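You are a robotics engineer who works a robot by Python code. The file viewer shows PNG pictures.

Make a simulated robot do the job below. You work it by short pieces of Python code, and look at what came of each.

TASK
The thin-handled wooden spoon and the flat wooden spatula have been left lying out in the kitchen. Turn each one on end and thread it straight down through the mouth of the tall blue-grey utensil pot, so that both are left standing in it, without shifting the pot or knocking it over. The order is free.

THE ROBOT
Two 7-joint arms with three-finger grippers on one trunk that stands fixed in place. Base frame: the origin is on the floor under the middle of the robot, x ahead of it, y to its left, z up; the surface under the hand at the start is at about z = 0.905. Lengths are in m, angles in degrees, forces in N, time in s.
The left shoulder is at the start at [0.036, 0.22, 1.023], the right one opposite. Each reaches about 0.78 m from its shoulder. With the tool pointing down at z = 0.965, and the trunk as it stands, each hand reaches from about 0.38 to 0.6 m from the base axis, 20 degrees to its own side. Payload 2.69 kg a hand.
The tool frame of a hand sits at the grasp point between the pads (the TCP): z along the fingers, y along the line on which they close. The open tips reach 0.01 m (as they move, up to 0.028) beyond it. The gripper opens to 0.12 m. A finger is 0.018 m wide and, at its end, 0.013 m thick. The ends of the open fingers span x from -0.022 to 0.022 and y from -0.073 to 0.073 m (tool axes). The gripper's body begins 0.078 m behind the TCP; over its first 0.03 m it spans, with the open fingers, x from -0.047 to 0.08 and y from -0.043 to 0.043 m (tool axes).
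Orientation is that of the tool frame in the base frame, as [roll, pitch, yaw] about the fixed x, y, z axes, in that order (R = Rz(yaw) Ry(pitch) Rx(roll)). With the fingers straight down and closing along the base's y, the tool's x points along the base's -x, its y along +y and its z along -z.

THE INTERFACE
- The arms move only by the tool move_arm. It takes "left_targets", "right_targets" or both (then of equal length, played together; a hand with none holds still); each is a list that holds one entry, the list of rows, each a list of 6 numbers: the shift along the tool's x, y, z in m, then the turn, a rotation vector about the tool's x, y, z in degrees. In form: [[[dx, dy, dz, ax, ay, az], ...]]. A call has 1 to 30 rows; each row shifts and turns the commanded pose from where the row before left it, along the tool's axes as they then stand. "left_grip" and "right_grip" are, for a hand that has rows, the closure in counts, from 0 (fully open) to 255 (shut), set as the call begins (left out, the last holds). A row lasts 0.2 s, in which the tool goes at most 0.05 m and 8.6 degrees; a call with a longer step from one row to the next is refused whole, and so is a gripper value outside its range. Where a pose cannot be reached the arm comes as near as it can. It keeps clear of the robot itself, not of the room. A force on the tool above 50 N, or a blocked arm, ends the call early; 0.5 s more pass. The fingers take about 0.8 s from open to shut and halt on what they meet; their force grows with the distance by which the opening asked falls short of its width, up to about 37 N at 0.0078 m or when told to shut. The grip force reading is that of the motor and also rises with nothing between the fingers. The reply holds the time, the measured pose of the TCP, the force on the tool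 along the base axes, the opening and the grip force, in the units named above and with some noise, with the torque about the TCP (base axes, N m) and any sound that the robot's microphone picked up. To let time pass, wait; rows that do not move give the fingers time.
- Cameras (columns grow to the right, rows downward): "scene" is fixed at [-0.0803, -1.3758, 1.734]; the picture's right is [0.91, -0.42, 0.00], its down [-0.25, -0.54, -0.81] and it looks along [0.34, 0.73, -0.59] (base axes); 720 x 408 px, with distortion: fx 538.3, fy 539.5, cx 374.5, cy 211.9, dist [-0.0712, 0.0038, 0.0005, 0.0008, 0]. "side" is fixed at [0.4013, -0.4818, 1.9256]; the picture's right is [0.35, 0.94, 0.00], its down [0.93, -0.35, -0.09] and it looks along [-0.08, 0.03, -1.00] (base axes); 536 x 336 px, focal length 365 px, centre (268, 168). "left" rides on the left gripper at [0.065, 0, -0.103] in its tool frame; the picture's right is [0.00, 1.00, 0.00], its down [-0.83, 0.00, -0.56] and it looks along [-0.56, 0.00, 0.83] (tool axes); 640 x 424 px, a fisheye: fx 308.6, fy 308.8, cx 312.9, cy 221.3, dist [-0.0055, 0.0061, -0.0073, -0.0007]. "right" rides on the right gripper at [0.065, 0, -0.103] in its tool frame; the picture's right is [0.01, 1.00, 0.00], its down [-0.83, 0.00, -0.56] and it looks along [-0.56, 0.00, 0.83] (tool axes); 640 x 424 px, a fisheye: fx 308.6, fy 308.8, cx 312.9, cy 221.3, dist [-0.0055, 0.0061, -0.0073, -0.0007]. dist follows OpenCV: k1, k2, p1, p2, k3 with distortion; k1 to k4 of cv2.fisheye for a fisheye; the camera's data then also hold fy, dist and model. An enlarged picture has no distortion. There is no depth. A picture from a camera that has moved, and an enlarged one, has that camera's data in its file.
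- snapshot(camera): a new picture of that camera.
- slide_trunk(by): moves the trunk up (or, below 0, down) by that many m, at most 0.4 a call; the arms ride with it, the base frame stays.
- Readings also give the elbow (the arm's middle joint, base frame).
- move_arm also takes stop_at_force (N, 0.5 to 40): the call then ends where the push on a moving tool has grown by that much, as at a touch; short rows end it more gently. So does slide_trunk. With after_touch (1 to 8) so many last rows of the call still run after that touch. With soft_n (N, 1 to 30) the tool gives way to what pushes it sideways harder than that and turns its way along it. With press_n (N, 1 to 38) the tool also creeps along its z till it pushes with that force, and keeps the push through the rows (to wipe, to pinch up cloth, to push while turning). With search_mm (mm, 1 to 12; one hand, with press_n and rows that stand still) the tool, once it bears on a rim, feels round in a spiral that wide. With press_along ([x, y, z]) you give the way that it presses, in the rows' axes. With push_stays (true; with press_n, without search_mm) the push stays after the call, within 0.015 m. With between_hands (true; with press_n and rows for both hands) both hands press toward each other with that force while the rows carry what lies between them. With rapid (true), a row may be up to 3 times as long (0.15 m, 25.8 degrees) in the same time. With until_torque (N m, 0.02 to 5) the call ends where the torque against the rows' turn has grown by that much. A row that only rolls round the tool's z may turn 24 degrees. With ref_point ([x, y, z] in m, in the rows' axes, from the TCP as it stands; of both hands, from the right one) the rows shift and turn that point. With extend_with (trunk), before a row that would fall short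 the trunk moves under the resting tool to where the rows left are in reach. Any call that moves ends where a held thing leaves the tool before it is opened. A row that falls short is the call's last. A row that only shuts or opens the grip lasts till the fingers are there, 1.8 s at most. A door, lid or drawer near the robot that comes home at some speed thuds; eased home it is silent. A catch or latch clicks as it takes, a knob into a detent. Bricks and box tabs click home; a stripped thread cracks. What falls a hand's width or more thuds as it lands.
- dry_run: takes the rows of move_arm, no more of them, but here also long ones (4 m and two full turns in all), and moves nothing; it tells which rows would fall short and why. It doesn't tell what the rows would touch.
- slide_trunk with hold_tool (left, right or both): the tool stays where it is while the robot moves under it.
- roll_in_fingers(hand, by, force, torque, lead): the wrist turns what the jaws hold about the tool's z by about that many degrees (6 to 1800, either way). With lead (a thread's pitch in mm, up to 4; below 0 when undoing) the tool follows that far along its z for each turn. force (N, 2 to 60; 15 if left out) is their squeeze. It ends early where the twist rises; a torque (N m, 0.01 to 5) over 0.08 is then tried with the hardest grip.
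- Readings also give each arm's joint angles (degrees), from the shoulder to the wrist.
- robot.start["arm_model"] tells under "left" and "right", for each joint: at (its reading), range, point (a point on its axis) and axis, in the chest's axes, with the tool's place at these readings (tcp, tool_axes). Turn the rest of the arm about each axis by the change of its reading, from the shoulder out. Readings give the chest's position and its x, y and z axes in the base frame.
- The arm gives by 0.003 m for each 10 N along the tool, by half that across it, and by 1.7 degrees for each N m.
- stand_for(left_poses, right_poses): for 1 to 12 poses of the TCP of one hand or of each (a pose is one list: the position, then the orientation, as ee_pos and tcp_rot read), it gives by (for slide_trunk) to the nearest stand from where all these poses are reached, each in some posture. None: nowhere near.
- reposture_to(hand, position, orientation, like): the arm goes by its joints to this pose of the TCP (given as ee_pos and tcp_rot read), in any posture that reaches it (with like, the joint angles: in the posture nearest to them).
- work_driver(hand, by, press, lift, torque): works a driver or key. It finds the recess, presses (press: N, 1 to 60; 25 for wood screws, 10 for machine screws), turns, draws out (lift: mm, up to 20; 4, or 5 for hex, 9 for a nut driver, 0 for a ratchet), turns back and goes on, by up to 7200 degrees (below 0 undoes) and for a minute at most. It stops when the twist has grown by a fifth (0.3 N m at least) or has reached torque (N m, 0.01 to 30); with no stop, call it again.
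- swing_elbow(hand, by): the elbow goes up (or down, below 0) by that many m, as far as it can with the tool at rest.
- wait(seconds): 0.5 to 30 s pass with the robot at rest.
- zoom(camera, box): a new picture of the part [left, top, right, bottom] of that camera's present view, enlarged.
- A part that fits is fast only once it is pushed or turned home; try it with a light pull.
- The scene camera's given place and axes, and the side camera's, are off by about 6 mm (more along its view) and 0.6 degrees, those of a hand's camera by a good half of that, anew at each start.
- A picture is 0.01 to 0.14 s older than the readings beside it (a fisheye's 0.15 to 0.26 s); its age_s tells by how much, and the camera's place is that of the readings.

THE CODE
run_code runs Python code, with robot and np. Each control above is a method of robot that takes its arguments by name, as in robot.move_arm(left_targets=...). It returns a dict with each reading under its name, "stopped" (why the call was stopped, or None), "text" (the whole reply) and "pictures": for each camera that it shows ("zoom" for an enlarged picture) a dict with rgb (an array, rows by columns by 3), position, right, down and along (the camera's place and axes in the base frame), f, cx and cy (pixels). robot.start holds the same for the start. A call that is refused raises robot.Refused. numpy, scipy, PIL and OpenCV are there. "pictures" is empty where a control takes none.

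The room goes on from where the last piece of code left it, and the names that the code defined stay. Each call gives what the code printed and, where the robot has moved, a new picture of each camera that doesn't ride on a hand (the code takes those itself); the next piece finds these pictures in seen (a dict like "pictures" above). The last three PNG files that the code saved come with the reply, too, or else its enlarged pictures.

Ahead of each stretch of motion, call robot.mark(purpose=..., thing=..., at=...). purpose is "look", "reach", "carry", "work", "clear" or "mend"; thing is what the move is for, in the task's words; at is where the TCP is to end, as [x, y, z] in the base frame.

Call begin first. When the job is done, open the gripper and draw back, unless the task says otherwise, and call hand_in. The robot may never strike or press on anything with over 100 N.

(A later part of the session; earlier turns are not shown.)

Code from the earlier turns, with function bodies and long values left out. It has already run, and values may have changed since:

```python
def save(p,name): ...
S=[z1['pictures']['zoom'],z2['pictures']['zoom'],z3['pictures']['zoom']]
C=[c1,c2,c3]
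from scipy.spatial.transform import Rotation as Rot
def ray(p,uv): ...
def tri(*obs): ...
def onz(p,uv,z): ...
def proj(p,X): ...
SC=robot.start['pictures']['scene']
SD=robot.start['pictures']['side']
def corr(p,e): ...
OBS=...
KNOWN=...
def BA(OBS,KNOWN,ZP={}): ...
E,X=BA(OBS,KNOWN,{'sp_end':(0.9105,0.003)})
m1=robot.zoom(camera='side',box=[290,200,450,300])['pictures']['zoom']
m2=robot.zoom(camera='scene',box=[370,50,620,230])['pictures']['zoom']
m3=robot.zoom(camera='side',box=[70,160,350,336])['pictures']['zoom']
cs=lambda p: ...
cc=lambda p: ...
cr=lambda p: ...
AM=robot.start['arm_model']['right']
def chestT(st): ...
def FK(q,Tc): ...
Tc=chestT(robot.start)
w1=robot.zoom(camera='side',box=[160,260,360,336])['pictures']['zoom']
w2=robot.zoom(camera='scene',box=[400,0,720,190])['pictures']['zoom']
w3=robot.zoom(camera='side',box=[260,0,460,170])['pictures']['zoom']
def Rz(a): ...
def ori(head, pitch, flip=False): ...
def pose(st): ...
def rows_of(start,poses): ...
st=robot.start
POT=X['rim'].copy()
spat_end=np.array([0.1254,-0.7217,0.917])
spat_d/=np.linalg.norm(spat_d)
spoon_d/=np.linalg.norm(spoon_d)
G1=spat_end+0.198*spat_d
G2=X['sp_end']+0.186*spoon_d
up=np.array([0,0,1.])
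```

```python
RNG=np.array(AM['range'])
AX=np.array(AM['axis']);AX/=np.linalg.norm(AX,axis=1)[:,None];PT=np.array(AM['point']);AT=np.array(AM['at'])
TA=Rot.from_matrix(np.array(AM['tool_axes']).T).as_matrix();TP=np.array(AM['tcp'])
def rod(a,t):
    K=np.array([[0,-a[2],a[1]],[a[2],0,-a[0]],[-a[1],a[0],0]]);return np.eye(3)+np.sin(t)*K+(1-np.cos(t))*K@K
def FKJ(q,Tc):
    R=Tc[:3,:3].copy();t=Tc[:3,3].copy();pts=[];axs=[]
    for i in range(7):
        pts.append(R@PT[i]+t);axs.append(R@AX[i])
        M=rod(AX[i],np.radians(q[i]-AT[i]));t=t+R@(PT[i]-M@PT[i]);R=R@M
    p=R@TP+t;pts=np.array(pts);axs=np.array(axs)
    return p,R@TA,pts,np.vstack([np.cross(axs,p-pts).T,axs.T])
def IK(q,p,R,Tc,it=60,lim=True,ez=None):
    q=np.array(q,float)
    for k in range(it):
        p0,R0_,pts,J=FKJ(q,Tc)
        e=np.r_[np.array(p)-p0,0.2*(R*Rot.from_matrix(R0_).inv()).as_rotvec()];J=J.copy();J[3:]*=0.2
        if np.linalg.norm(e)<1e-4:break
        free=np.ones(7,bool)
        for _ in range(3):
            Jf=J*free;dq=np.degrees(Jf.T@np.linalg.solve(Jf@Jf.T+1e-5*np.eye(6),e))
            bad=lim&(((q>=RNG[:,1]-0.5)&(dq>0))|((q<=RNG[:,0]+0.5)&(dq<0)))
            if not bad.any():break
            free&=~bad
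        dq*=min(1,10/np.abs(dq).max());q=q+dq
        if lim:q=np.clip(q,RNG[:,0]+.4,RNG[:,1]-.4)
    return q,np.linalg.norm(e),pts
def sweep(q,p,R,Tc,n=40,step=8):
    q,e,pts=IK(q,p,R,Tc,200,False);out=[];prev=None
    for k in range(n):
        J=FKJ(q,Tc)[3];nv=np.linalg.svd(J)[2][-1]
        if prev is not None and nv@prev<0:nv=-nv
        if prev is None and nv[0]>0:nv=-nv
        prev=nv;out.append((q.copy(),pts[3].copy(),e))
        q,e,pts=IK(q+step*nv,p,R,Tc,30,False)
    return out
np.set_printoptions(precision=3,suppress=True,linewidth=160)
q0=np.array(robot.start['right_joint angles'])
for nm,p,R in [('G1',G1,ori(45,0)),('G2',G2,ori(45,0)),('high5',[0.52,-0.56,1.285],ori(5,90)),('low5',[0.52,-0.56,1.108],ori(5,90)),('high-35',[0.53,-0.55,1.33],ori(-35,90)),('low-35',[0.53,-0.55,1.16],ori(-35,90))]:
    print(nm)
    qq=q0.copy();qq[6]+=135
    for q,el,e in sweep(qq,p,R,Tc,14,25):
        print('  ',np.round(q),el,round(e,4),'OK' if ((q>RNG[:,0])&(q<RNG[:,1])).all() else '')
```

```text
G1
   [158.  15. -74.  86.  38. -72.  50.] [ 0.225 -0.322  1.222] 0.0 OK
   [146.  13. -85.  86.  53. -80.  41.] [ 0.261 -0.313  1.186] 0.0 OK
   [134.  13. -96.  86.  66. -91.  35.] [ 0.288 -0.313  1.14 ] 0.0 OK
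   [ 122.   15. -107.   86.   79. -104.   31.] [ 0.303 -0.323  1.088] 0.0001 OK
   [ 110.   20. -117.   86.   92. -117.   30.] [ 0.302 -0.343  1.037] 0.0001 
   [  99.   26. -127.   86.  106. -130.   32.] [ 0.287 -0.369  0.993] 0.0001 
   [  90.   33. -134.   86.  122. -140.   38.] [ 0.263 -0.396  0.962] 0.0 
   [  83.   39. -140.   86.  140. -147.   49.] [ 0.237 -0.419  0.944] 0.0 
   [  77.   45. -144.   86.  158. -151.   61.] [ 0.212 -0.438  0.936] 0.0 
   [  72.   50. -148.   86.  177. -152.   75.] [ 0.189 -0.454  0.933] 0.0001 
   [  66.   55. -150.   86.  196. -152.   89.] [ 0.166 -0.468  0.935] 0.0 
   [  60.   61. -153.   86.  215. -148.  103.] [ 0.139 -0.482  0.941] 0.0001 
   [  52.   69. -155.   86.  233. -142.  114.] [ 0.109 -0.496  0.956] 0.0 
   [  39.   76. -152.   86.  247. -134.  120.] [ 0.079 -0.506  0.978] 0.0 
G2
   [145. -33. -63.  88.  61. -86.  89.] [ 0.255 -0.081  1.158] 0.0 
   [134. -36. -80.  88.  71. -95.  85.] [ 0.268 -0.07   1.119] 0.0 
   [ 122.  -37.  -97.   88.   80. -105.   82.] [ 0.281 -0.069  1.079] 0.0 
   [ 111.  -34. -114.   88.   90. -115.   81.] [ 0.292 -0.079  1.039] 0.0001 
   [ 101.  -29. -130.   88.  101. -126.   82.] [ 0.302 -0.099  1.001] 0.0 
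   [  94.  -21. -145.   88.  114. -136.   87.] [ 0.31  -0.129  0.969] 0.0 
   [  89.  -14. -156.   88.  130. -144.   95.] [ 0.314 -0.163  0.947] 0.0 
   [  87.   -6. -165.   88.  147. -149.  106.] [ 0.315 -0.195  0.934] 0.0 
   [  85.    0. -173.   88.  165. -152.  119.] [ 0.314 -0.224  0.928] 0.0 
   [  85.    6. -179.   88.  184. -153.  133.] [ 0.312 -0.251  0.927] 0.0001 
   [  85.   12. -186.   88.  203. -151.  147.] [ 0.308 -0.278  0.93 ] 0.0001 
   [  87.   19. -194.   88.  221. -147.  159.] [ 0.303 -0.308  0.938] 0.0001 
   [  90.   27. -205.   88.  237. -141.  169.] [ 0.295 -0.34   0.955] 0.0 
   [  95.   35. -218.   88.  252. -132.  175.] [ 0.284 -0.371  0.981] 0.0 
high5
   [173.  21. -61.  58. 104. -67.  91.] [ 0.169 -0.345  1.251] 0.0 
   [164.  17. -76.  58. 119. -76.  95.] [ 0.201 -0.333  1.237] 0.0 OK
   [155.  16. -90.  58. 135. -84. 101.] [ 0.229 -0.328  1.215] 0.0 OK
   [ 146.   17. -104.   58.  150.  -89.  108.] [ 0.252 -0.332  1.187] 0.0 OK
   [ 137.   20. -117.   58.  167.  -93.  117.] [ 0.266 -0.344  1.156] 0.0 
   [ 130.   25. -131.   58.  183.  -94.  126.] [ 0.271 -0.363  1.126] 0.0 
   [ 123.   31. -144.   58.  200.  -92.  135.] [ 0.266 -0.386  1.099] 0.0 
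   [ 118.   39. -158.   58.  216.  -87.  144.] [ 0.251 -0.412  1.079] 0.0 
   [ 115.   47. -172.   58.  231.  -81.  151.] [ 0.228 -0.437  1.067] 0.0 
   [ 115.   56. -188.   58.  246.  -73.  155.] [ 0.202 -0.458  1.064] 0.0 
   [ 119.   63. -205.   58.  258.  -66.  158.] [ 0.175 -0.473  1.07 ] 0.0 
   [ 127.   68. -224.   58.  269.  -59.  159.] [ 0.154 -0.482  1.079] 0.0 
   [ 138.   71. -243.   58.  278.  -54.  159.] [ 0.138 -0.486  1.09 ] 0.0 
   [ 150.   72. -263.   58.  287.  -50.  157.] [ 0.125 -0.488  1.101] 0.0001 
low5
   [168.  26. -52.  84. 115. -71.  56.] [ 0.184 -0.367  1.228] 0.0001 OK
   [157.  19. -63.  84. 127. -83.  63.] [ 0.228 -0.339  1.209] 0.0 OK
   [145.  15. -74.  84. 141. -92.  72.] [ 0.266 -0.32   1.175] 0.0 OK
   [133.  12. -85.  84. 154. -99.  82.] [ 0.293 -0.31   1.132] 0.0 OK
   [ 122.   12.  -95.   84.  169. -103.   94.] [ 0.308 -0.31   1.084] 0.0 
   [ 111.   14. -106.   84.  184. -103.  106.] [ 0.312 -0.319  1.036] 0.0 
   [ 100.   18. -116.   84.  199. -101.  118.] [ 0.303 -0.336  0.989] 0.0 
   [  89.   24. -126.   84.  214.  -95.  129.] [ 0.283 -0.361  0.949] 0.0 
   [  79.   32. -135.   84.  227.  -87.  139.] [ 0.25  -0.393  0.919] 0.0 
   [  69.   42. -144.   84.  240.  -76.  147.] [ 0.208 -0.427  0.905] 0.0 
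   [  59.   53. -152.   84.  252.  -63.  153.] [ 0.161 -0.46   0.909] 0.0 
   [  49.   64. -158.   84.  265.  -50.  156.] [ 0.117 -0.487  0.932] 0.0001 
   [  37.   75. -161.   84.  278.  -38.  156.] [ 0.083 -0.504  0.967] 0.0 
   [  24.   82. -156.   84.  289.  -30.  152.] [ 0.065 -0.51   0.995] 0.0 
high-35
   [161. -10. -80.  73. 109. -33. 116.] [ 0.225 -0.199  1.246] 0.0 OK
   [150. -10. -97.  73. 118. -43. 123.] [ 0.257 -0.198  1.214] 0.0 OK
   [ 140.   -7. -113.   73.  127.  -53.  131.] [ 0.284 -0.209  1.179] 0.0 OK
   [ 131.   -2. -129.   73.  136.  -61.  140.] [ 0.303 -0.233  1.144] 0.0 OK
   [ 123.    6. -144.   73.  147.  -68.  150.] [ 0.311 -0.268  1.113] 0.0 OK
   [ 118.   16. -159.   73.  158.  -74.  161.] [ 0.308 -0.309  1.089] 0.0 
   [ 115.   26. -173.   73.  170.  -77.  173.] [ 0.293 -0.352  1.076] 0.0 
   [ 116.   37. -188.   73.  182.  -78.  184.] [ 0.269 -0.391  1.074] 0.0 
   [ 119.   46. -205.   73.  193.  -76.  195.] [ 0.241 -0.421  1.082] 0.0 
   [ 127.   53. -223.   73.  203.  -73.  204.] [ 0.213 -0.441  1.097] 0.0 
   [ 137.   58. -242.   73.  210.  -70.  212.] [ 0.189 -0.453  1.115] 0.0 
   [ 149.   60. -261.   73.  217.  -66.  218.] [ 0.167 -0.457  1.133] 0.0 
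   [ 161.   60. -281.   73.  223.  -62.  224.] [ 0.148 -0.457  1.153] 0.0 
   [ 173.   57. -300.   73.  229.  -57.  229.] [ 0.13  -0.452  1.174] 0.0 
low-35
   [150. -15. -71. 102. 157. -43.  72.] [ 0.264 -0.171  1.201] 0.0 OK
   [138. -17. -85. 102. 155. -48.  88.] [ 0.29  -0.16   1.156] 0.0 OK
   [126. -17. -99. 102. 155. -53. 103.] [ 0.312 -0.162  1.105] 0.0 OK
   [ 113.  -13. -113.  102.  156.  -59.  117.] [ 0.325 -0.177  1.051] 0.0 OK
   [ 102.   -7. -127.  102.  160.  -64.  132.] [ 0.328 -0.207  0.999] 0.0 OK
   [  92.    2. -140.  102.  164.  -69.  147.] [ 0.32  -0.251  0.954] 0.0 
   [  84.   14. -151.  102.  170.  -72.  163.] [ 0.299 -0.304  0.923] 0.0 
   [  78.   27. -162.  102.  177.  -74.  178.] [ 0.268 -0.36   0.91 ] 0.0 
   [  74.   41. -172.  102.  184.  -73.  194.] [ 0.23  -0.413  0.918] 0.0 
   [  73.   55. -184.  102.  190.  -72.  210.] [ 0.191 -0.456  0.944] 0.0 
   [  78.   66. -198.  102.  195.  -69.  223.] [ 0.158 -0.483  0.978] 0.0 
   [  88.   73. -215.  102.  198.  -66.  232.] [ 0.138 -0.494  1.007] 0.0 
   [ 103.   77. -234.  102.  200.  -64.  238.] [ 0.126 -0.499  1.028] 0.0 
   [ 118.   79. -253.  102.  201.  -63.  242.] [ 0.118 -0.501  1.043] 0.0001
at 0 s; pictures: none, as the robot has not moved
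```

```python
from scipy.interpolate import BSpline
U=np.array([1,1,0])/2**.5;W=np.array([1,-1,0])/2**.5
def d_cyl(P,c,r,z0,z1):
    a=np.linalg.norm(P[:,:2]-np.array(c)[:2],axis=1)-r;b=np.maximum(z0-P[:,2],P[:,2]-z1)
    return np.hypot(np.maximum(a,0),np.maximum(b,0))+np.minimum(np.maximum(a,b),0)
def d_box(P,lo,hi):
    Q=np.stack([P@U,P@W,P[:,2]],1);d=np.maximum(np.array(lo)-Q,Q-np.array(hi))
    return np.linalg.norm(np.maximum(d,0),axis=1)+np.minimum(d.max(1),0)
def d_seg(P,a,b,r):
    a=np.array(a);b=np.array(b);t=np.clip((P-a)@(b-a)/((b-a)@(b-a)),0,1);return np.linalg.norm(P-a-t[:,None]*(b-a),axis=1)-r
def d_pot(P):
    a=np.abs(np.linalg.norm(P[:,:2]-POT[:2],axis=1)-0.0515)-0.002;b=P[:,2]-1.055
    return np.hypot(np.maximum(a,0),np.maximum(b,0))+np.minimum(np.maximum(a,b),0)
OB={'mill1':lambda P:d_cyl(P,X['mill1'],.024,.9,1.045),'mill2':lambda P:d_cyl(P,X['mill2'],.024,.9,1.045),'pot':d_pot,
 'oven':lambda P:d_box(P,[.086,.643,.9],[.54,1.0,1.16]),'ovenknob':lambda P:d_box(P,[.10,.595,.9],[.24,.65,1.125]),
 'basket':lambda P:d_cyl(P,[.7466,-.40],.135,1.16,1.27),'bottle':lambda P:d_cyl(P,[.607,-.7336],.04,.9,1.205),
 'pan':lambda P:np.minimum(d_cyl(P,[.398,-.823],.085,.9,1.0),d_seg(P,[.174,-.862,1.02],[.32,-.835,.98],.013)),
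 'knobs':lambda P:np.minimum(d_cyl(P,[.198,-.536],.02,.9,.936),d_cyl(P,[.115,-.62],.02,.9,.936)),
 'counter':lambda P:d_box(P,[-2,.425,0],[.6,1.1,.909])}
def boxpts(x0,x1,y0,y1,z0,z1,n=4):
    return np.array(np.meshgrid(np.linspace(x0,x1,n),np.linspace(y0,y1,n),np.linspace(z0,z1,n))).reshape(3,-1).T
def handpts(w):
    return np.vstack([boxpts(-.022,.022,w/2,w/2+.013,-.02,.028),boxpts(-.009,.009,-w/2-.013,-w/2,-.02,.028),boxpts(-.022,.022,-w/2-.025,w/2+.025,-.078,-.015),
      boxpts(-.047,.047,-.043,.043,-.26,-.078,6),boxpts(.04,.09,-.022,.022,-.14,-.078),boxpts(-.072,-.04,-.028,.028,-.165,-.09)])
def utpts(L0,L1,hw,hl):
    a=boxpts(-L0,L1,-.006,.006,.016,.028,2);a=np.vstack([a*[0,1,1]+[x,0,0] for x in np.linspace(-L0,L1,30)])
    return np.vstack([a,boxpts(L1-hl,L1,-hw,hw,.014,.028,5)])
def clear(poses,pts,skip=()):
    out={}
    for i,(p,R) in enumerate(poses):
        P=R.apply(pts)+p
        for k,f in OB.items():
            if k in skip: continue
            d=f(P).min()
            if k not in out or d<out[k][0]: out[k]=(round(float(d),3),i)
    return {k:v for k,v in out.items() if v[0]<0.06}
def spline(ctrl,topose,vmax=.035,wmax=7.0,ramp=3,k=3):
    ctrl=np.array(ctrl,float);n=len(ctrl);k=min(k,n-1)
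    t=np.r_[np.zeros(k),np.linspace(0,1,n-k+1),np.ones(k)];B=BSpline(t,ctrl,k)
    s=np.linspace(0,1,300);ps=[topose(c) for c in B(s)]
    dl=[max(np.linalg.norm(b[0]-a[0])/vmax,np.degrees((a[1].inv()*b[1]).magnitude())/wmax) for a,b in zip(ps,ps[1:])]
    L=np.r_[0,np.cumsum(dl)]
    N=2
    while True:
        v=np.array([min(1,(i+1)/ramp,(N-i)/ramp) for i in range(N)])
        if v.sum()>=L[-1]:break
        N+=1
    l=np.cumsum(v)/v.sum()*L[-1]
    return [topose(c) for c in B(np.interp(l,L,s))]
tcp_pose=lambda c:(np.array(c[:3]),ori(c[3],c[4]))
def wr_pose(c):
    R=ori(c[3],c[4]);return np.array(c[:3])+R.apply([0,0,.22]),R
def follow(q,poses,Tc,show=3):
    for i,(p,R) in enumerate(poses):
        q,e,pts=IK(q,p,R,Tc)
        if i%show==0 or i==len(poses)-1 or e>1e-3: print(i,np.round(q),'el',pts[3],'tcp',p,round(e,4))
    return q
p0=pose(st)[0]
A1=spline([[*p0,180,0],[0.29,-0.48,1.13,110,0],[G1[0],G1[1],1.07,55,0],[G1[0],G1[1],1.0,44.9,0]],tcp_pose,wmax=8.3)
print(len(A1),clear(A1,handpts(.05)));q=follow(q0,A1,Tc)
B1=spline([[G1[0],G1[1],1.158,44.9,0],[G1[0]-.003,G1[1],1.23,44.9,0],[.25,-.585,1.295,25,5],[.245,-.585,1.295,8,45],[.235,-.585,1.295,3,88],[.27,-.58,1.295,3,90],[.297,-.572,1.285,3,90]],wr_pose)
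print(len(B1),'hand',clear(B1,handpts(.012)),'ut',clear(B1[3:],utpts(.198,.10,.031,.065)));q=follow(q,B1,Tc)
P=A1[3::4]+[A1[-1],(G1,ori(44.9,0))]+B1[1::2]+[B1[-1],(B1[-1][0]-.18*up,B1[-1][1])]
print(len(P),robot.dry_run(right_targets=[rows_of(pose(st),P)])['text'])
for dz in (0,.03,.06,.1,.15):
    print(dz,IK([160,-20,-50,88,50,-75,95],G2+dz*up,ori(45,0),Tc)[:2],robot.dry_run(right_targets=[rows_of(pose(st),[(G2+dz*up,ori(45,0))])])['text'])
```

```text
19 {'knobs': (0.043, 18)}
0 [ 169.  -20.  -78.   75.   37. -112.  -57.] el [ 0.186 -0.146  1.263] tcp [ 0.321 -0.345  1.166] 0.0
3 [ 166.  -16.  -84.   76.   38. -110.  -43.] el [ 0.201 -0.169  1.259] tcp [ 0.311 -0.387  1.153] 0.0
6 [ 162.  -10.  -90.   76.   41. -108.  -27.] el [ 0.218 -0.199  1.252] tcp [ 0.3   -0.434  1.136] 0.0
9 [ 157.   -3.  -95.   75.   44. -107.   -9.] el [ 0.232 -0.234  1.24 ] tcp [ 0.29  -0.48   1.115] 0.0
12 [ 153.    4.  -99.   73.   49. -105.    9.] el [ 0.244 -0.27   1.223] tcp [ 0.279 -0.524  1.089] 0.0
15 [ 148.   11. -101.   73.   55. -102.   28.] el [ 0.255 -0.304  1.199] tcp [ 0.27  -0.564  1.05 ] 0.0
18 [142.  14. -99.  78.  60. -97.  39.] el [ 0.269 -0.316  1.173] tcp [ 0.266 -0.582  1.   ] 0.0
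20 hand {'mill1': (0.05, 8), 'knobs': (0.041, 0), 'counter': (0.012, 0)} ut {'mill1': (0.018, 2), 'pot': (0.033, 16), 'knobs': (0.056, 6)}
0 [137.  13. -95.  85.  63. -91.  36.] el [ 0.282 -0.313  1.152] tcp [ 0.265 -0.582  0.949] 0.0001
3 [ 146.   15. -102.   73.   60. -104.   50.] el [ 0.256 -0.321  1.188] tcp [ 0.27  -0.574  1.036] 0.0
6 [ 152.   16. -102.   67.   69. -110.   72.] el [ 0.235 -0.327  1.21 ] tcp [ 0.313 -0.56   1.08 ] 0.0
9 [ 157.   16.  -98.   66.   83. -106.   87.] el [ 0.221 -0.325  1.224] tcp [ 0.373 -0.556  1.118] 0.0
12 [161.  15. -92.  66.  96. -98.  94.] el [ 0.207 -0.323  1.236] tcp [ 0.423 -0.561  1.171] 0.0
15 [165.  15. -87.  67. 110. -89.  96.] el [ 0.194 -0.323  1.247] tcp [ 0.455 -0.568  1.241] 0.0
18 [164.  15. -80.  62. 122. -78.  95.] el [ 0.202 -0.322  1.241] tcp [ 0.506 -0.563  1.288] 0.0
19 [163.  15. -79.  62. 123. -77.  95.] el [ 0.207 -0.321  1.238] tcp [ 0.517 -0.56   1.285] 0.0
18 every row is in reach
0 (array([159.406, -22.293, -36.762,  87.579,  40.711, -71.609, 100.541]), np.float64(2.536118503855558e-05)) right hand would fall short: row 1 (row 1: joint 1, 2 at its end (1 is at the shoulder); short by 0.213 m and 101.0 degrees; another posture of the arm reaches the last pose; with extend_with the robot looks for a place from which the rows are in reach)
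0.03 (array([160.996, -22.326, -38.78 ,  84.28 ,  39.783, -76.76 , 101.425]), np.float64(1.2356341047972136e-05)) right hand would fall short: row 1 (row 1: joint 1, 2 at its end (1 is at the shoulder); short by 0.184 m and 96.0 degrees; another posture of the arm reaches the last pose; with extend_with the robot looks for a place from which the rows are in reach)
0.06 (array([161.812, -22.401, -41.66 ,  80.222,  39.693, -82.418, 101.95 ]), np.float64(4.52029407637228e-06)) every row is in reach
0.1 (array([161.753, -22.216, -46.766,  73.487,  40.734, -90.64 , 102.39 ]), np.float64(1.528839142460137e-05)) every row is in reach
0.15 (array([ 161.783,  -19.449,  -50.838,   62.321,   40.808, -100.457,  104.946]), np.float64(1.0200027686336422e-05)) every row is in reach
at 0 s; pictures: scene, side
```

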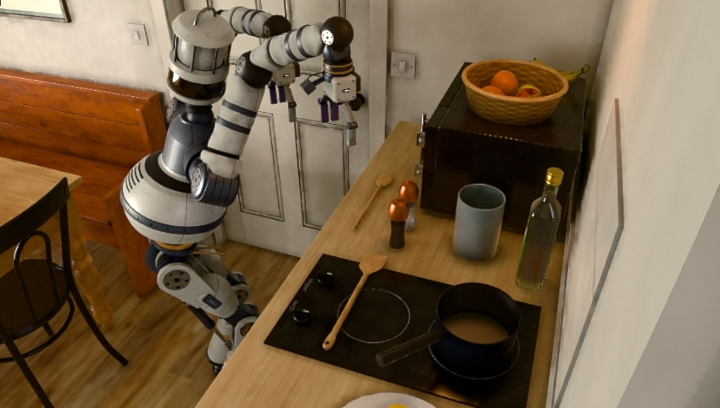

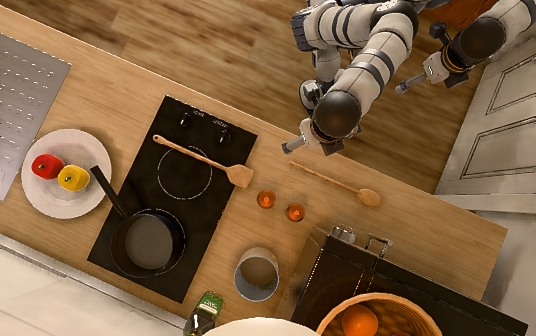

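```python
A2=spline([[*p0,180,0],[0.39,-0.31,1.13,110,0],[G2[0],G2[1],1.07,55,0],[G2[0],G2[1],1.0,45.3,0]],tcp_pose,wmax=8.3)
B2=spline([[G2[0],G2[1],1.153,45.3,0],[G2[0]-.003,G2[1]-.003,1.23,45.3,0],[.41,-.31,1.29,45,5],[.29,-.44,1.295,40,25],[.225,-.58,1.295,15,55],[.235,-.60,1.295,3,88],[.27,-.60,1.29,3,90],[.297,-.60,1.275,3,90]],wr_pose)
print(len(B2),'hand',clear(B2,handpts(.012)),'ut',clear(B2[3:],utpts(.186,.092,.024,.065)))
q=follow([160,-20,-40,88,42,-72,100],B2,Tc)
P=A2[1::2]+[A2[-1],(G2+.03*up,ori(45.3,0)),(G2,ori(45.3,0))]+B2[1::2]+[B2[-1],(B2[-1][0]-.18*up,B2[-1][1])]
print(len(P),robot.dry_run(right_targets=[rows_of(pose(st),P)])['text'])
Q=[A1[9],A1[-1],B1[6],B1[12],B1[-1],(B1[-1][0]-.18*up,B1[-1][1]),(np.array([0.57,-0.59,1.105]),ori(-10,72))]
A3=spline([[.57,-.59,1.105,-10,72],[.52,-.58,1.13,-10,70],[.45,-.50,1.15,15,35],[.43,-.34,1.11,42,3],[G2[0],G2[1],1.08,45.3,0],[G2[0],G2[1],1.0,45.3,0]],tcp_pose)
P=Q+A3[1::2]+[A3[-1],(G2+.03*up,ori(45.3,0)),(G2,ori(45.3,0))]+B2[2::3]+[B2[-1],(B2[-1][0]-.18*up,B2[-1][1])]
print(len(A3),len(P),robot.dry_run(right_targets=[rows_of(pose(st),P)])['text'])
print(clear(A3,handpts(.05)))
```

```text
21 hand {'mill1': (0.045, 9), 'mill2': (0.053, 8), 'ovenknob': (0.043, 4), 'counter': (0.007, 0)} ut {'mill1': (0.023, 9), 'mill2': (0.055, 5), 'pot': (0.036, 17), 'oven': (0.044, 6), 'ovenknob': (0.025, 5)}
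0 [160. -23. -38.  87.  41. -74. 100.] el [ 0.231 -0.124  1.219] tcp [ 0.459 -0.259  0.944] 0.0
3 [168. -19. -42.  81.  37. -85. 100.] el [ 0.203 -0.143  1.25 ] tcp [ 0.441 -0.278  1.03 ] 0.0
6 [169. -16. -65.  89.  51. -94.  79.] el [ 0.192 -0.165  1.264] tcp [ 0.389 -0.346  1.082] 0.0
9 [170.  -4. -77.  86.  64. -99.  77.] el [ 0.189 -0.229  1.272] tcp [ 0.381 -0.42   1.115] 0.0
12 [170.   8. -82.  77.  81. -98.  85.] el [ 0.183 -0.288  1.266] tcp [ 0.405 -0.494  1.16 ] 0.0
15 [169.  15. -83.  68.  99. -92.  92.] el [ 0.178 -0.324  1.256] tcp [ 0.436 -0.551  1.221] 0.0
18 [168.  20. -78.  58. 115. -78.  95.] el [ 0.182 -0.346  1.243] tcp [ 0.484 -0.587  1.285] 0.0
20 [164.  22. -75.  54. 118. -74.  95.] el [ 0.197 -0.353  1.228] tcp [ 0.517 -0.588  1.275] 0.0
24 right hand would fall short: row 3, 6, 8 (row 3: the arm would meet the other arm; short by 0.01 m and 7.0 degrees; another posture of the arm reaches the last pose; with extend_with the robot looks for a place from which the rows are in reach)
19 28 right hand would fall short: row 15 (row 15: the arm would meet the robot's body; short by 0.032 m and 3.0 degrees; another posture of the arm reaches the last pose; with extend_with the robot looks for a place from which the rows are in reach)
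{'mill1': (0.047, 0), 'mill2': (0.038, 12), 'pot': (0.025, 0), 'oven': (0.031, 12), 'ovenknob': (0.002, 13)}
at 0 s; pictures: scene, side
```

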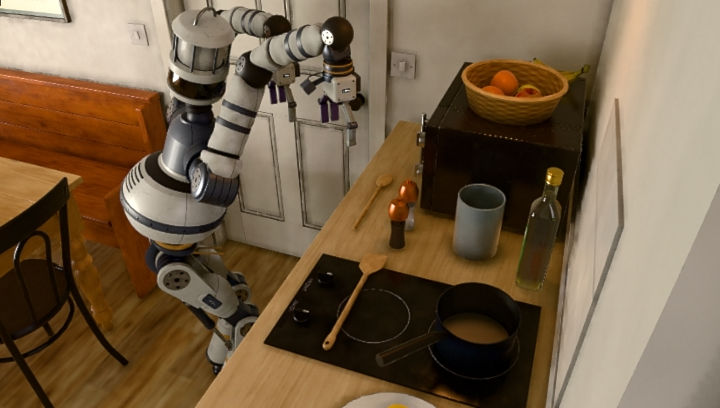

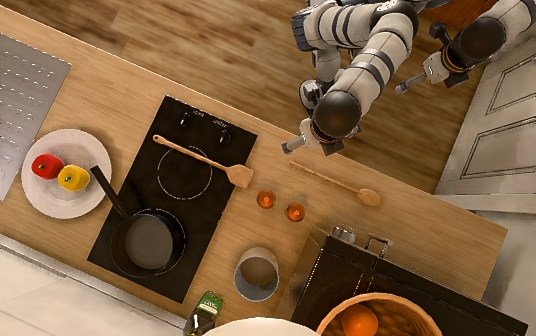

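```python
CMD=(p0.copy(),ori(180,0))
def show(r):
    print('stopped:',r['stopped'])
    for k in ('time_s','right_ee_pos','right_tcp_rot','right_force','right_wrist_torque','right_grip_width','right_grasp_force','right_joint angles','right_elbow','chest position'): print(' ',k,r.get(k))
    print({k:v for k,v in r.items() if k not in robot.start})
def go(poses,**kw):
    global CMD,st
    r=robot.move_arm(right_targets=[rows_of(CMD,poses)],**kw);st=r
    p,R=pose(r)
    if r['stopped'] or np.linalg.norm(p-poses[-1][0])>0.003: CMD=(p,R)
    else: CMD=(np.array(poses[-1][0]),poses[-1][1])
    show(r);print(' err',p-poses[-1][0],np.degrees((R.inv()*poses[-1][1]).magnitude()))
    return r
def dry(poses): print(robot.dry_run(right_targets=[rows_of(CMD,poses)])['text'])
A1=spline([[*p0,180,0],[0.29,-0.48,1.13,110,0],[G1[0],G1[1],1.07,55,0],[G1[0],G1[1],0.99,44.9,0]],tcp_pose,wmax=8.3)
dry(A1)
robot.mark(purpose='reach',thing='flat wooden spatula',at=[float(v) for v in G1])
r=go(A1,right_grip=165)
H1=robot.snapshot(camera='right')['pictures']['right'];save(H1,'h1.png')
H1z=robot.zoom(camera='right',box=[200,80,430,330])['pictures']['zoom'];save(H1z,'h1z.png')
c4=robot.zoom(camera='scene',box=[280,200,460,360])['pictures']['zoom'];save(c4,'c4.png')
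```

```text
every row is in reach
stopped: None
  time_s 4.3
  right_ee_pos [0.2651, -0.5819, 0.9913]
  right_tcp_rot [179.8, -0.3, 45.0]
  right_force [0.2, -0.4, -0.7]
  right_wrist_torque [0.01, -0.01, 0.01]
  right_grip_width 0.0431
  right_grasp_force 0.2
  right_joint angles [142.1, 13.4, -97.8, 79.2, 59.4, -95.3, 38.9]
  right_elbow [0.27, -0.3143, 1.1732]
  chest position [0.0183, -0.0, 1.0285]
{"right joints allow a turn about the tool's z of": [140.0, -230.0]}
 err [-0.001  0.     0.001] 0.3740256085610216
at 4 s; pictures: scene, side, h1.png, h1z.png, c4.png
```

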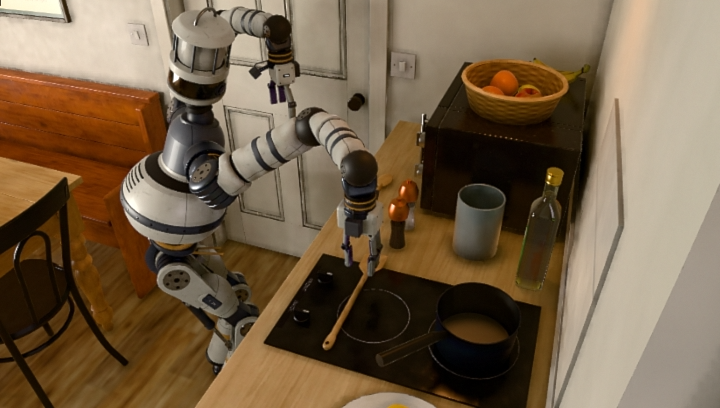

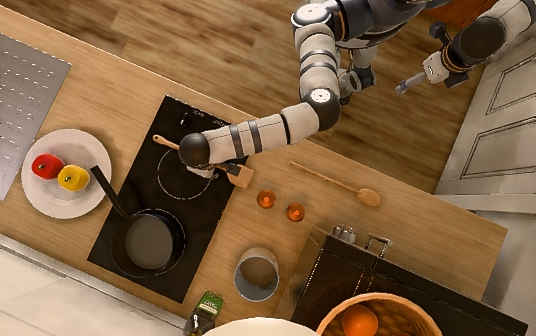

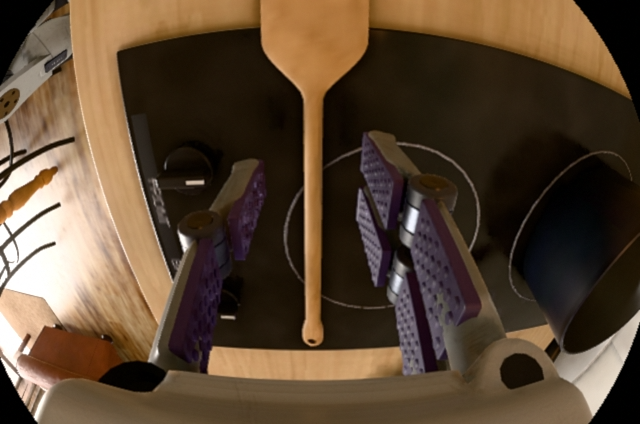

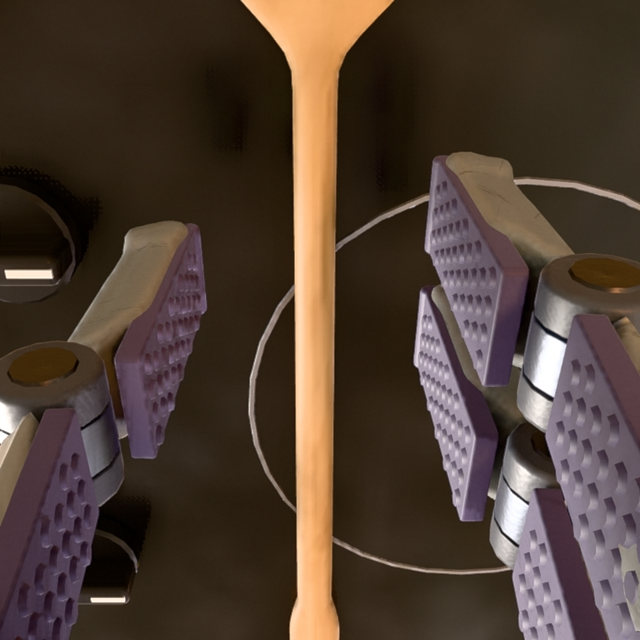

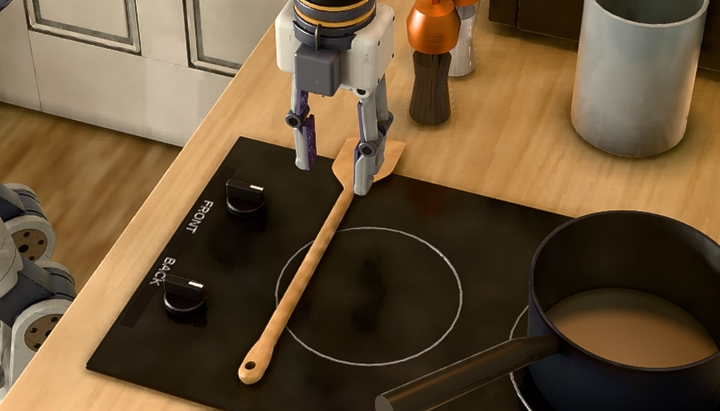

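```python
np.set_printoptions(precision=4,suppress=True,linewidth=160)
OBS['hole'].append(('right',H1,(312,342)));OBS['neck'].append(('right',H1z,(315,68)));OBS['hob'].append(('right',H1,(117,51)))
OBS['knobF'].append(('right',H1z,(29,274)));OBS['knobB'].append(('right',H1z,(108,600)))
E,X=BA(OBS,KNOWN,{'sp_end':(0.9105,0.003)})
p,R=pose(st)
for uv in [(294,250),(335,250),(296,400),(334,400),(297,580),(332,580),(315,68)]:
    print(uv,R.inv().apply(onz(cr(H1z),uv,0.917)-p))
# burner ring: height at which hand view and top view agree
for z in (0.906,0.909,0.912):
    ring=np.array([onz(cs(S[0]),uv,z) for uv in [(93,210),(273,210),(183,120),(183,299)]]);c=ring.mean(0);rad=np.linalg.norm(ring-c,axis=1).mean()
    print(z,rad,[round(np.linalg.norm(onz(cr(H1),uv,z)-c),4) for uv in [(285,235),(479,215),(400,143),(365,307)]])
# finger tip in tool frame
o,d=ray(cr(H1z),(200,228));o=R.inv().apply(o-p);d=R.inv().apply(d);print('tip L',o+d*(-0.0215-o[1])/d[1])
o,d=ray(cr(H1z),(433,158));o=R.inv().apply(o-p);d=R.inv().apply(d);print('tip R',o+d*(0.0215-o[1])/d[1],o+d*(0.022-o[0])/d[0])
```

```text
cost 12.259028939846067 119
scene [ 0.0007 -0.0018  0.0014] [ 0.3182  0.2593 -0.277 ]
side [-0.0001  0.0013 -0.0011] [-0.1465  0.0214  0.2474]
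right [ 0.0009 -0.0001  0.0063] [ 0.1426 -0.0154 -0.1919]
left [-0.0021  0.0005 -0.0022] [-0.0036 -0.2503 -0.0575]
hole [ 0.1354 -0.7125  0.9231]
c1 [ 0.3155 -0.4922  0.9128]
c2 [ 0.3555 -0.531   0.9234]
neck [ 0.2868 -0.5617  0.9175]
hob [ 0.2267 -0.4459  0.9094]
knobF [ 0.207  -0.5443  0.9352]
knobB [ 0.1226 -0.6294  0.9358]
sp_end [ 0.3294 -0.3906  0.9095]
sp_neck [ 0.4817 -0.2362  0.9137]
sp_bowl [ 0.5001 -0.2185  0.9105]
mill2 [ 0.4593 -0.4303  1.0452]
mill1 [ 0.4029 -0.4873  1.0454]
rim [ 0.5674 -0.5736  1.055 ]
(294, 250) [-0.0162 -0.0044  0.0742]
(335, 250) [-0.0162  0.0065  0.0742]
(296, 400) [-0.0654 -0.0042  0.0739]
(334, 400) [-0.0653  0.0074  0.074 ]
(297, 580) [-0.1472 -0.0044  0.0735]
(332, 580) [-0.1471  0.0084  0.0736]
(315, 68) [0.029  0.0009 0.0745]
0.906 0.07506397774566824 [np.float64(0.0747), np.float64(0.0789), np.float64(0.0758), np.float64(0.0781)]
0.909 0.07484333606228433 [np.float64(0.0744), np.float64(0.0773), np.float64(0.0761), np.float64(0.0754)]
0.912 0.07462269437890041 [np.float64(0.0741), np.float64(0.0757), np.float64(0.0764), np.float64(0.0727)]
tip L [ 0.0075 -0.0215  0.0317]
tip R [0.024  0.0215 0.0238] [0.022  0.0226 0.0304]
at 4 s; pictures: none, as the robot has not moved
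```

```python
G1=np.array([0.2662,-0.5828,0.9378]);Rg=ori(45.0,0)
a=CMD[0]
D=[(a+(G1-a)*s,Rg) for s in (0.3,0.6,0.82,0.9,0.94,0.97,1.0)]
r=go(D,stop_at_force=4)
print(r['text'])
```

```text
stopped: None
  time_s 7.2
  right_ee_pos [0.267, -0.5843, 0.9408]
  right_tcp_rot [179.8, -0.3, 45.0]
  right_force [0.1, 0.5, 0.7]
  right_wrist_torque [0.04, 0.01, -0.02]
  right_grip_width 0.0431
  right_grasp_force 0.2
  right_joint angles [137.0, 13.3, -93.4, 85.1, 63.6, -89.2, 36.0]
  right_elbow [0.2809, -0.3168, 1.1517]
  chest position [0.018, 0.0001, 1.0291]
{"right joints allow a turn about the tool's z of": [140.0, -230.0]}
 err [ 0.0008 -0.0015  0.003 ] 0.3605550008177831
time_s: 7.2
left_ee_pos: [0.2784, -0.0404, 1.1007]
left_tcp_rot: [-179.8, 0.0, -180.0]
left_force: [0.1, 1.0, -0.2]
left_wrist_torque: [0.01, -0.02, -0.01]
left_grip_width: 0.1198
left_grasp_force: 0.1
left_joint angles: [169.6, 3.4, 78.1, 80.7, -30.3, -94.9, 73.4]
left_elbow: [0.1897, 0.211, 1.2733]
right_ee_pos: [0.267, -0.5843, 0.9408]
right_tcp_rot: [179.8, -0.3, 45.0]
right_force: [0.1, 0.5, 0.7]
right_wrist_torque: [0.04, 0.01, -0.02]
right_grip_width: 0.0431
right_grasp_force: 0.2
right_joint angles: [137.0, 13.3, -93.4, 85.1, 63.6, -89.2, 36.0]
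right_elbow: [0.2809, -0.3168, 1.1517]
right joints allow a turn about the tool's z of: [140.0, -230.0]
trunk travel left (down, up): [-0.388, 0.05]
chest position: [0.018, 0.0001, 1.0291]
chest axes: [[0.9413, 0.0, -0.3375], [0.0, 1.0, -0.0001], [0.3375, 0.0001, 0.9413]]
at 7 s; pictures: scene, side
```

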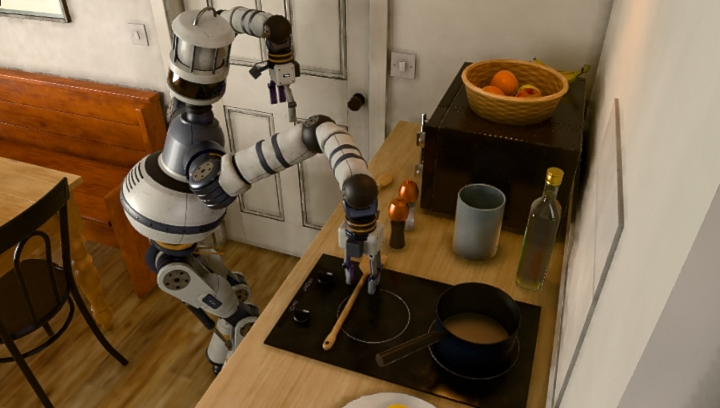

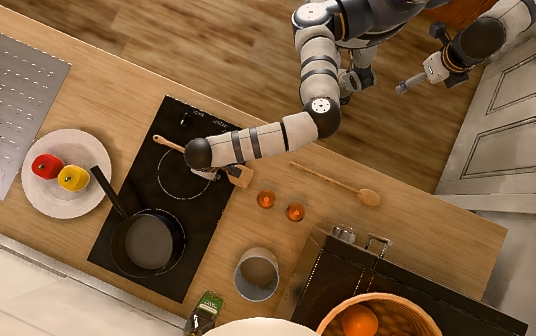

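```python
H2z=robot.zoom(camera='right',box=[200,80,430,330])['pictures']['zoom'];save(H2z,'h2z.png')
c5=robot.zoom(camera='scene',box=[310,250,420,315])['pictures']['zoom'];save(c5,'c5.png')
```

```text
at 7 s; pictures: h2z.png, c5.png
```

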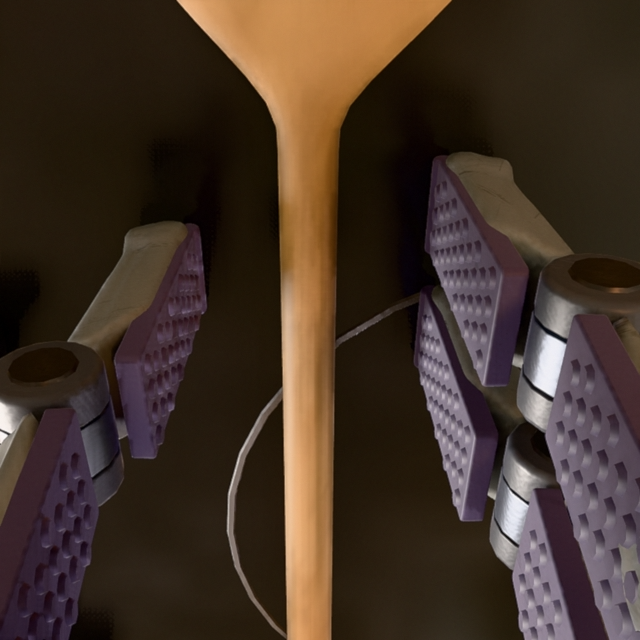

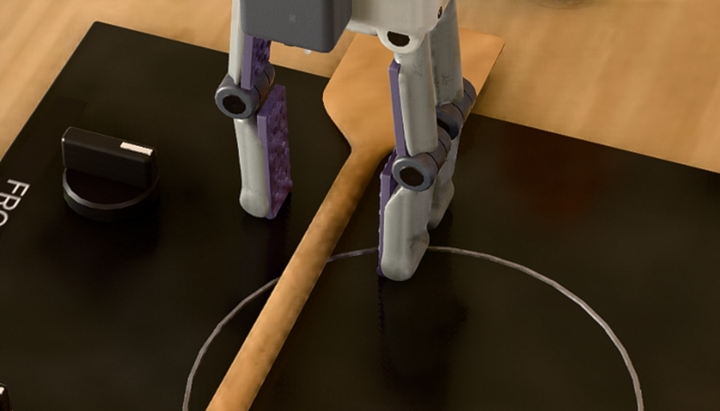

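```python
def go(poses,**kw):
    global CMD,st
    r=robot.move_arm(right_targets=[rows_of(CMD,poses)],**kw);st=r
    p,R=pose(r);CMD=(p,R)
    show(r);print(' err',p-poses[-1][0],np.degrees((R.inv()*poses[-1][1]).magnitude()))
    return r
CMD=pose(st)
t=(np.array([0.2662,-0.5835,0.9388]),Rg)
r=go([t]*5,right_grip=255)
H3=robot.snapshot(camera='right')['pictures']['right'];save(H3,'h3.png')
H3z=robot.zoom(camera='right',box=[200,80,430,330])['pictures']['zoom'];save(H3z,'h3z.png')
c5=robot.zoom(camera='scene',box=[310,250,420,315])['pictures']['zoom'];save(c5,'c5.png')
```

```text
stopped: None
  time_s 8.2
  right_ee_pos [0.265, -0.5835, 0.9378]
  right_tcp_rot [-179.8, 0.2, 44.9]
  right_force [1.7, -0.2, 4.8]
  right_wrist_torque [0.03, -0.16, -0.01]
  right_grip_width 0.0112
  right_grasp_force 36.8
  right_joint angles [136.6, 13.2, -93.3, 85.1, 63.3, -89.3, 36.3]
  right_elbow [0.2826, -0.3148, 1.1483]
  chest position [0.018, 0.0003, 1.0291]
{'left_mean force': [0.25, -0.05, 0.1], 'right_mean force': [1.17, -1.09, 5.13], "right joints allow a turn about the tool's z of": [140.0, -230.0]}
 err [-0.0012  0.     -0.001 ] 0.3001162312281822
at 8 s; pictures: scene, side, h3.png, h3z.png, c5.png
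```

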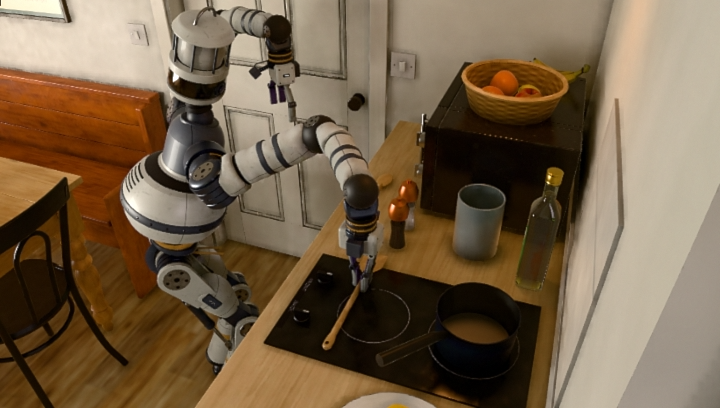

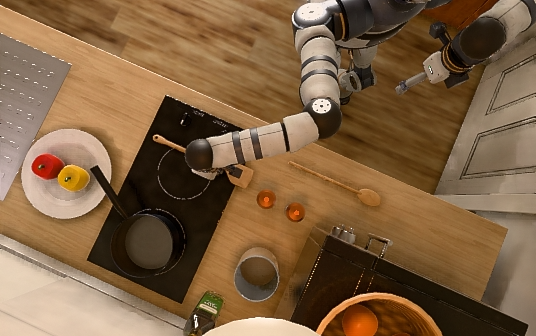

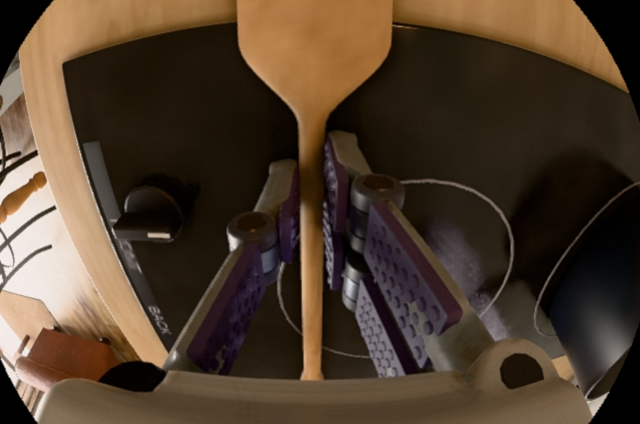

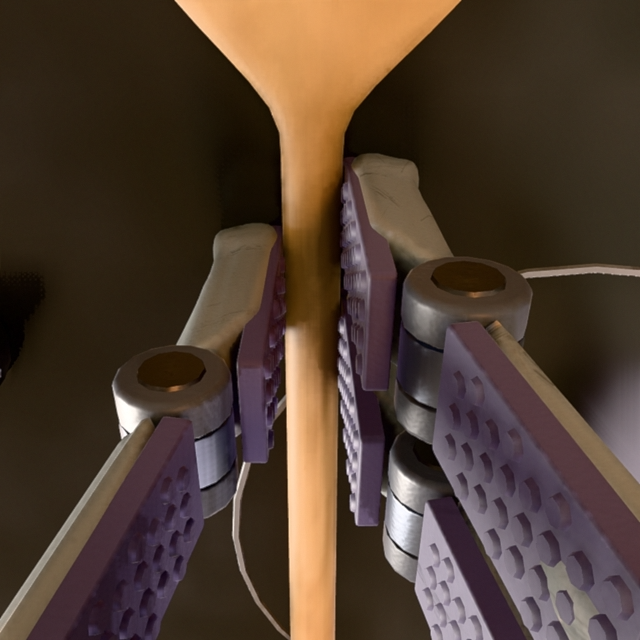

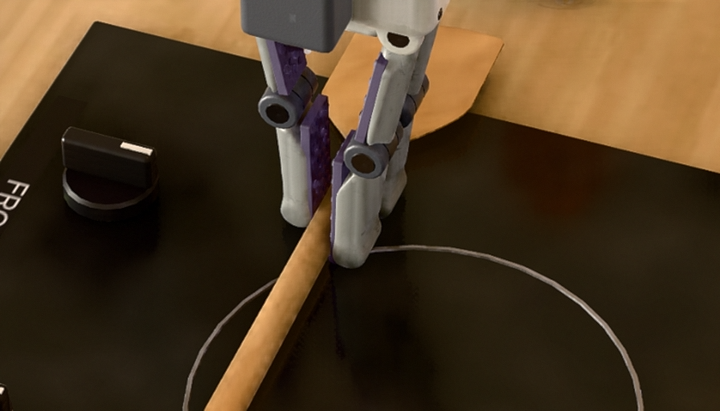

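```python
POT=X['rim'].copy()
w0=CMD[0]-CMD[1].apply([0,0,.22])
END1=np.array([-0.197,0.001,0.021])
Ri=ori(5,90)
low1=np.array([POT[0]-0.023,POT[1]+0.013,1.085])
tcp_hi=low1-Ri.apply(END1);wh=tcp_hi-Ri.apply([0,0,.22]);print(w0,tcp_hi,wh)
B1=spline([[CMD[0][0],CMD[0][1],w0[2],44.9,0],[.262,-.586,1.215,44.9,0],[.24,-.595,1.29,20,3],[.24,-.59,1.30,8,45],[.235,-.588,1.297,5,88],[.27,-.583,1.295,5,90],[*wh,5,90]],wr_pose,wmax=6.5)
print(len(B1),'hand',clear(B1,handpts(.012)),'ut',clear(B1[1:],utpts(.198,.10,.031,.065)))
dry(B1+[(tcp_hi-.18*up,Ri)])
print(clear([(tcp_hi-.175*up,Ri)],handpts(.012)))
```

```text
[ 0.2661 -0.5835  1.1578] [ 0.5234 -0.5614  1.282 ] [ 0.3042 -0.5806  1.282 ]
21 hand {'mill1': (0.053, 0), 'knobs': (0.041, 0), 'counter': (0.012, 0)} ut {'mill1': (0.019, 4), 'pot': (0.033, 19), 'knobs': (0.05, 0), 'counter': (0.034, 0)}
every row is in reach
{'mill1': (0.023, 0), 'pot': (0.03, 0)}
at 8 s; pictures: scene, side
```

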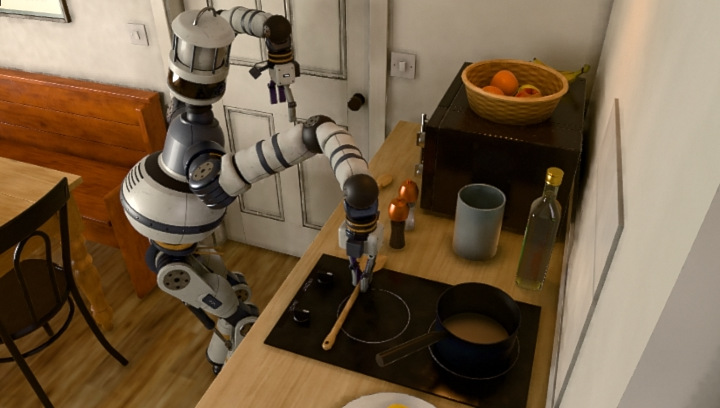

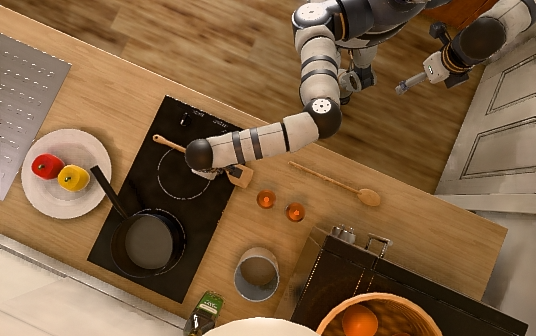

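```python
Ri=ori(7,90)
tcp_hi=low1-Ri.apply(END1);wh=tcp_hi-Ri.apply([0,0,.22]);print(w0,tcp_hi,wh)
B1=spline([[CMD[0][0],CMD[0][1],w0[2],44.9,0],[.26,-.589,1.215,44.9,0],[.228,-.612,1.29,20,1],[.235,-.602,1.30,9,45],[.235,-.596,1.297,7,88],[.27,-.589,1.295,7,90],[*wh,7,90]],wr_pose,wmax=6.5)
cu=clear(B1[1:],utpts(.198,.10,.031,.065))
print(len(B1),'hand',clear(B1,handpts(.012)),'ut',cu,clear([(tcp_hi-.175*up,Ri)],handpts(.012)))
tx=robot.dry_run(right_targets=[rows_of(CMD,B1+[(tcp_hi-.18*up,Ri)])])['text'];print(tx)
if tx.startswith('every') and min(v[0] for v in cu.values())>0.027:
    robot.mark(purpose='carry',thing='flat wooden spatula',at=[float(v) for v in tcp_hi-0.174*up])
    r=go(B1)
    H4=robot.snapshot(camera='right')['pictures']['right'];save(H4,'h4.png')
    c6=robot.zoom(camera='scene',box=[380,30,600,270])['pictures']['zoom'];save(c6,'c6.png')
    s6=robot.zoom(camera='side',box=[180,200,340,320])['pictures']['zoom'];save(s6,'s6.png')
```

```text
[ 0.2661 -0.5835  1.1578] [ 0.5235 -0.5621  1.282 ] [ 0.3051 -0.5889  1.282 ]
21 hand {'mill1': (0.054, 0), 'knobs': (0.041, 0), 'counter': (0.012, 0)} ut {'mill1': (0.036, 5), 'pot': (0.033, 19), 'knobs': (0.048, 0), 'counter': (0.034, 0)} {'mill1': (0.027, 0), 'pot': (0.03, 0)}
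every row is in reach
stopped: None
  time_s 12.9
  right_ee_pos [0.5245, -0.5603, 1.2811]
  right_tcp_rot [-123.2, -90.0, -49.8]
  right_force [-0.2, 0.4, -0.1]
  right_wrist_torque [-0.02, 0.06, 0.05]
  right_grip_width 0.0112
  right_grasp_force 37.3
  right_joint angles [156.7, 18.5, -84.9, 54.6, 130.6, -82.4, 99.6]
  right_elbow [0.2198, -0.3414, 1.2168]
  chest position [0.0182, -0.0, 1.0291]
{"right joints allow a turn about the tool's z of": [80.0, -280.0]}
 err [ 0.001   0.0018 -0.0009] 1.4080073905929485e-14
at 13 s; pictures: scene, side, h4.png, c6.png, s6.png
```

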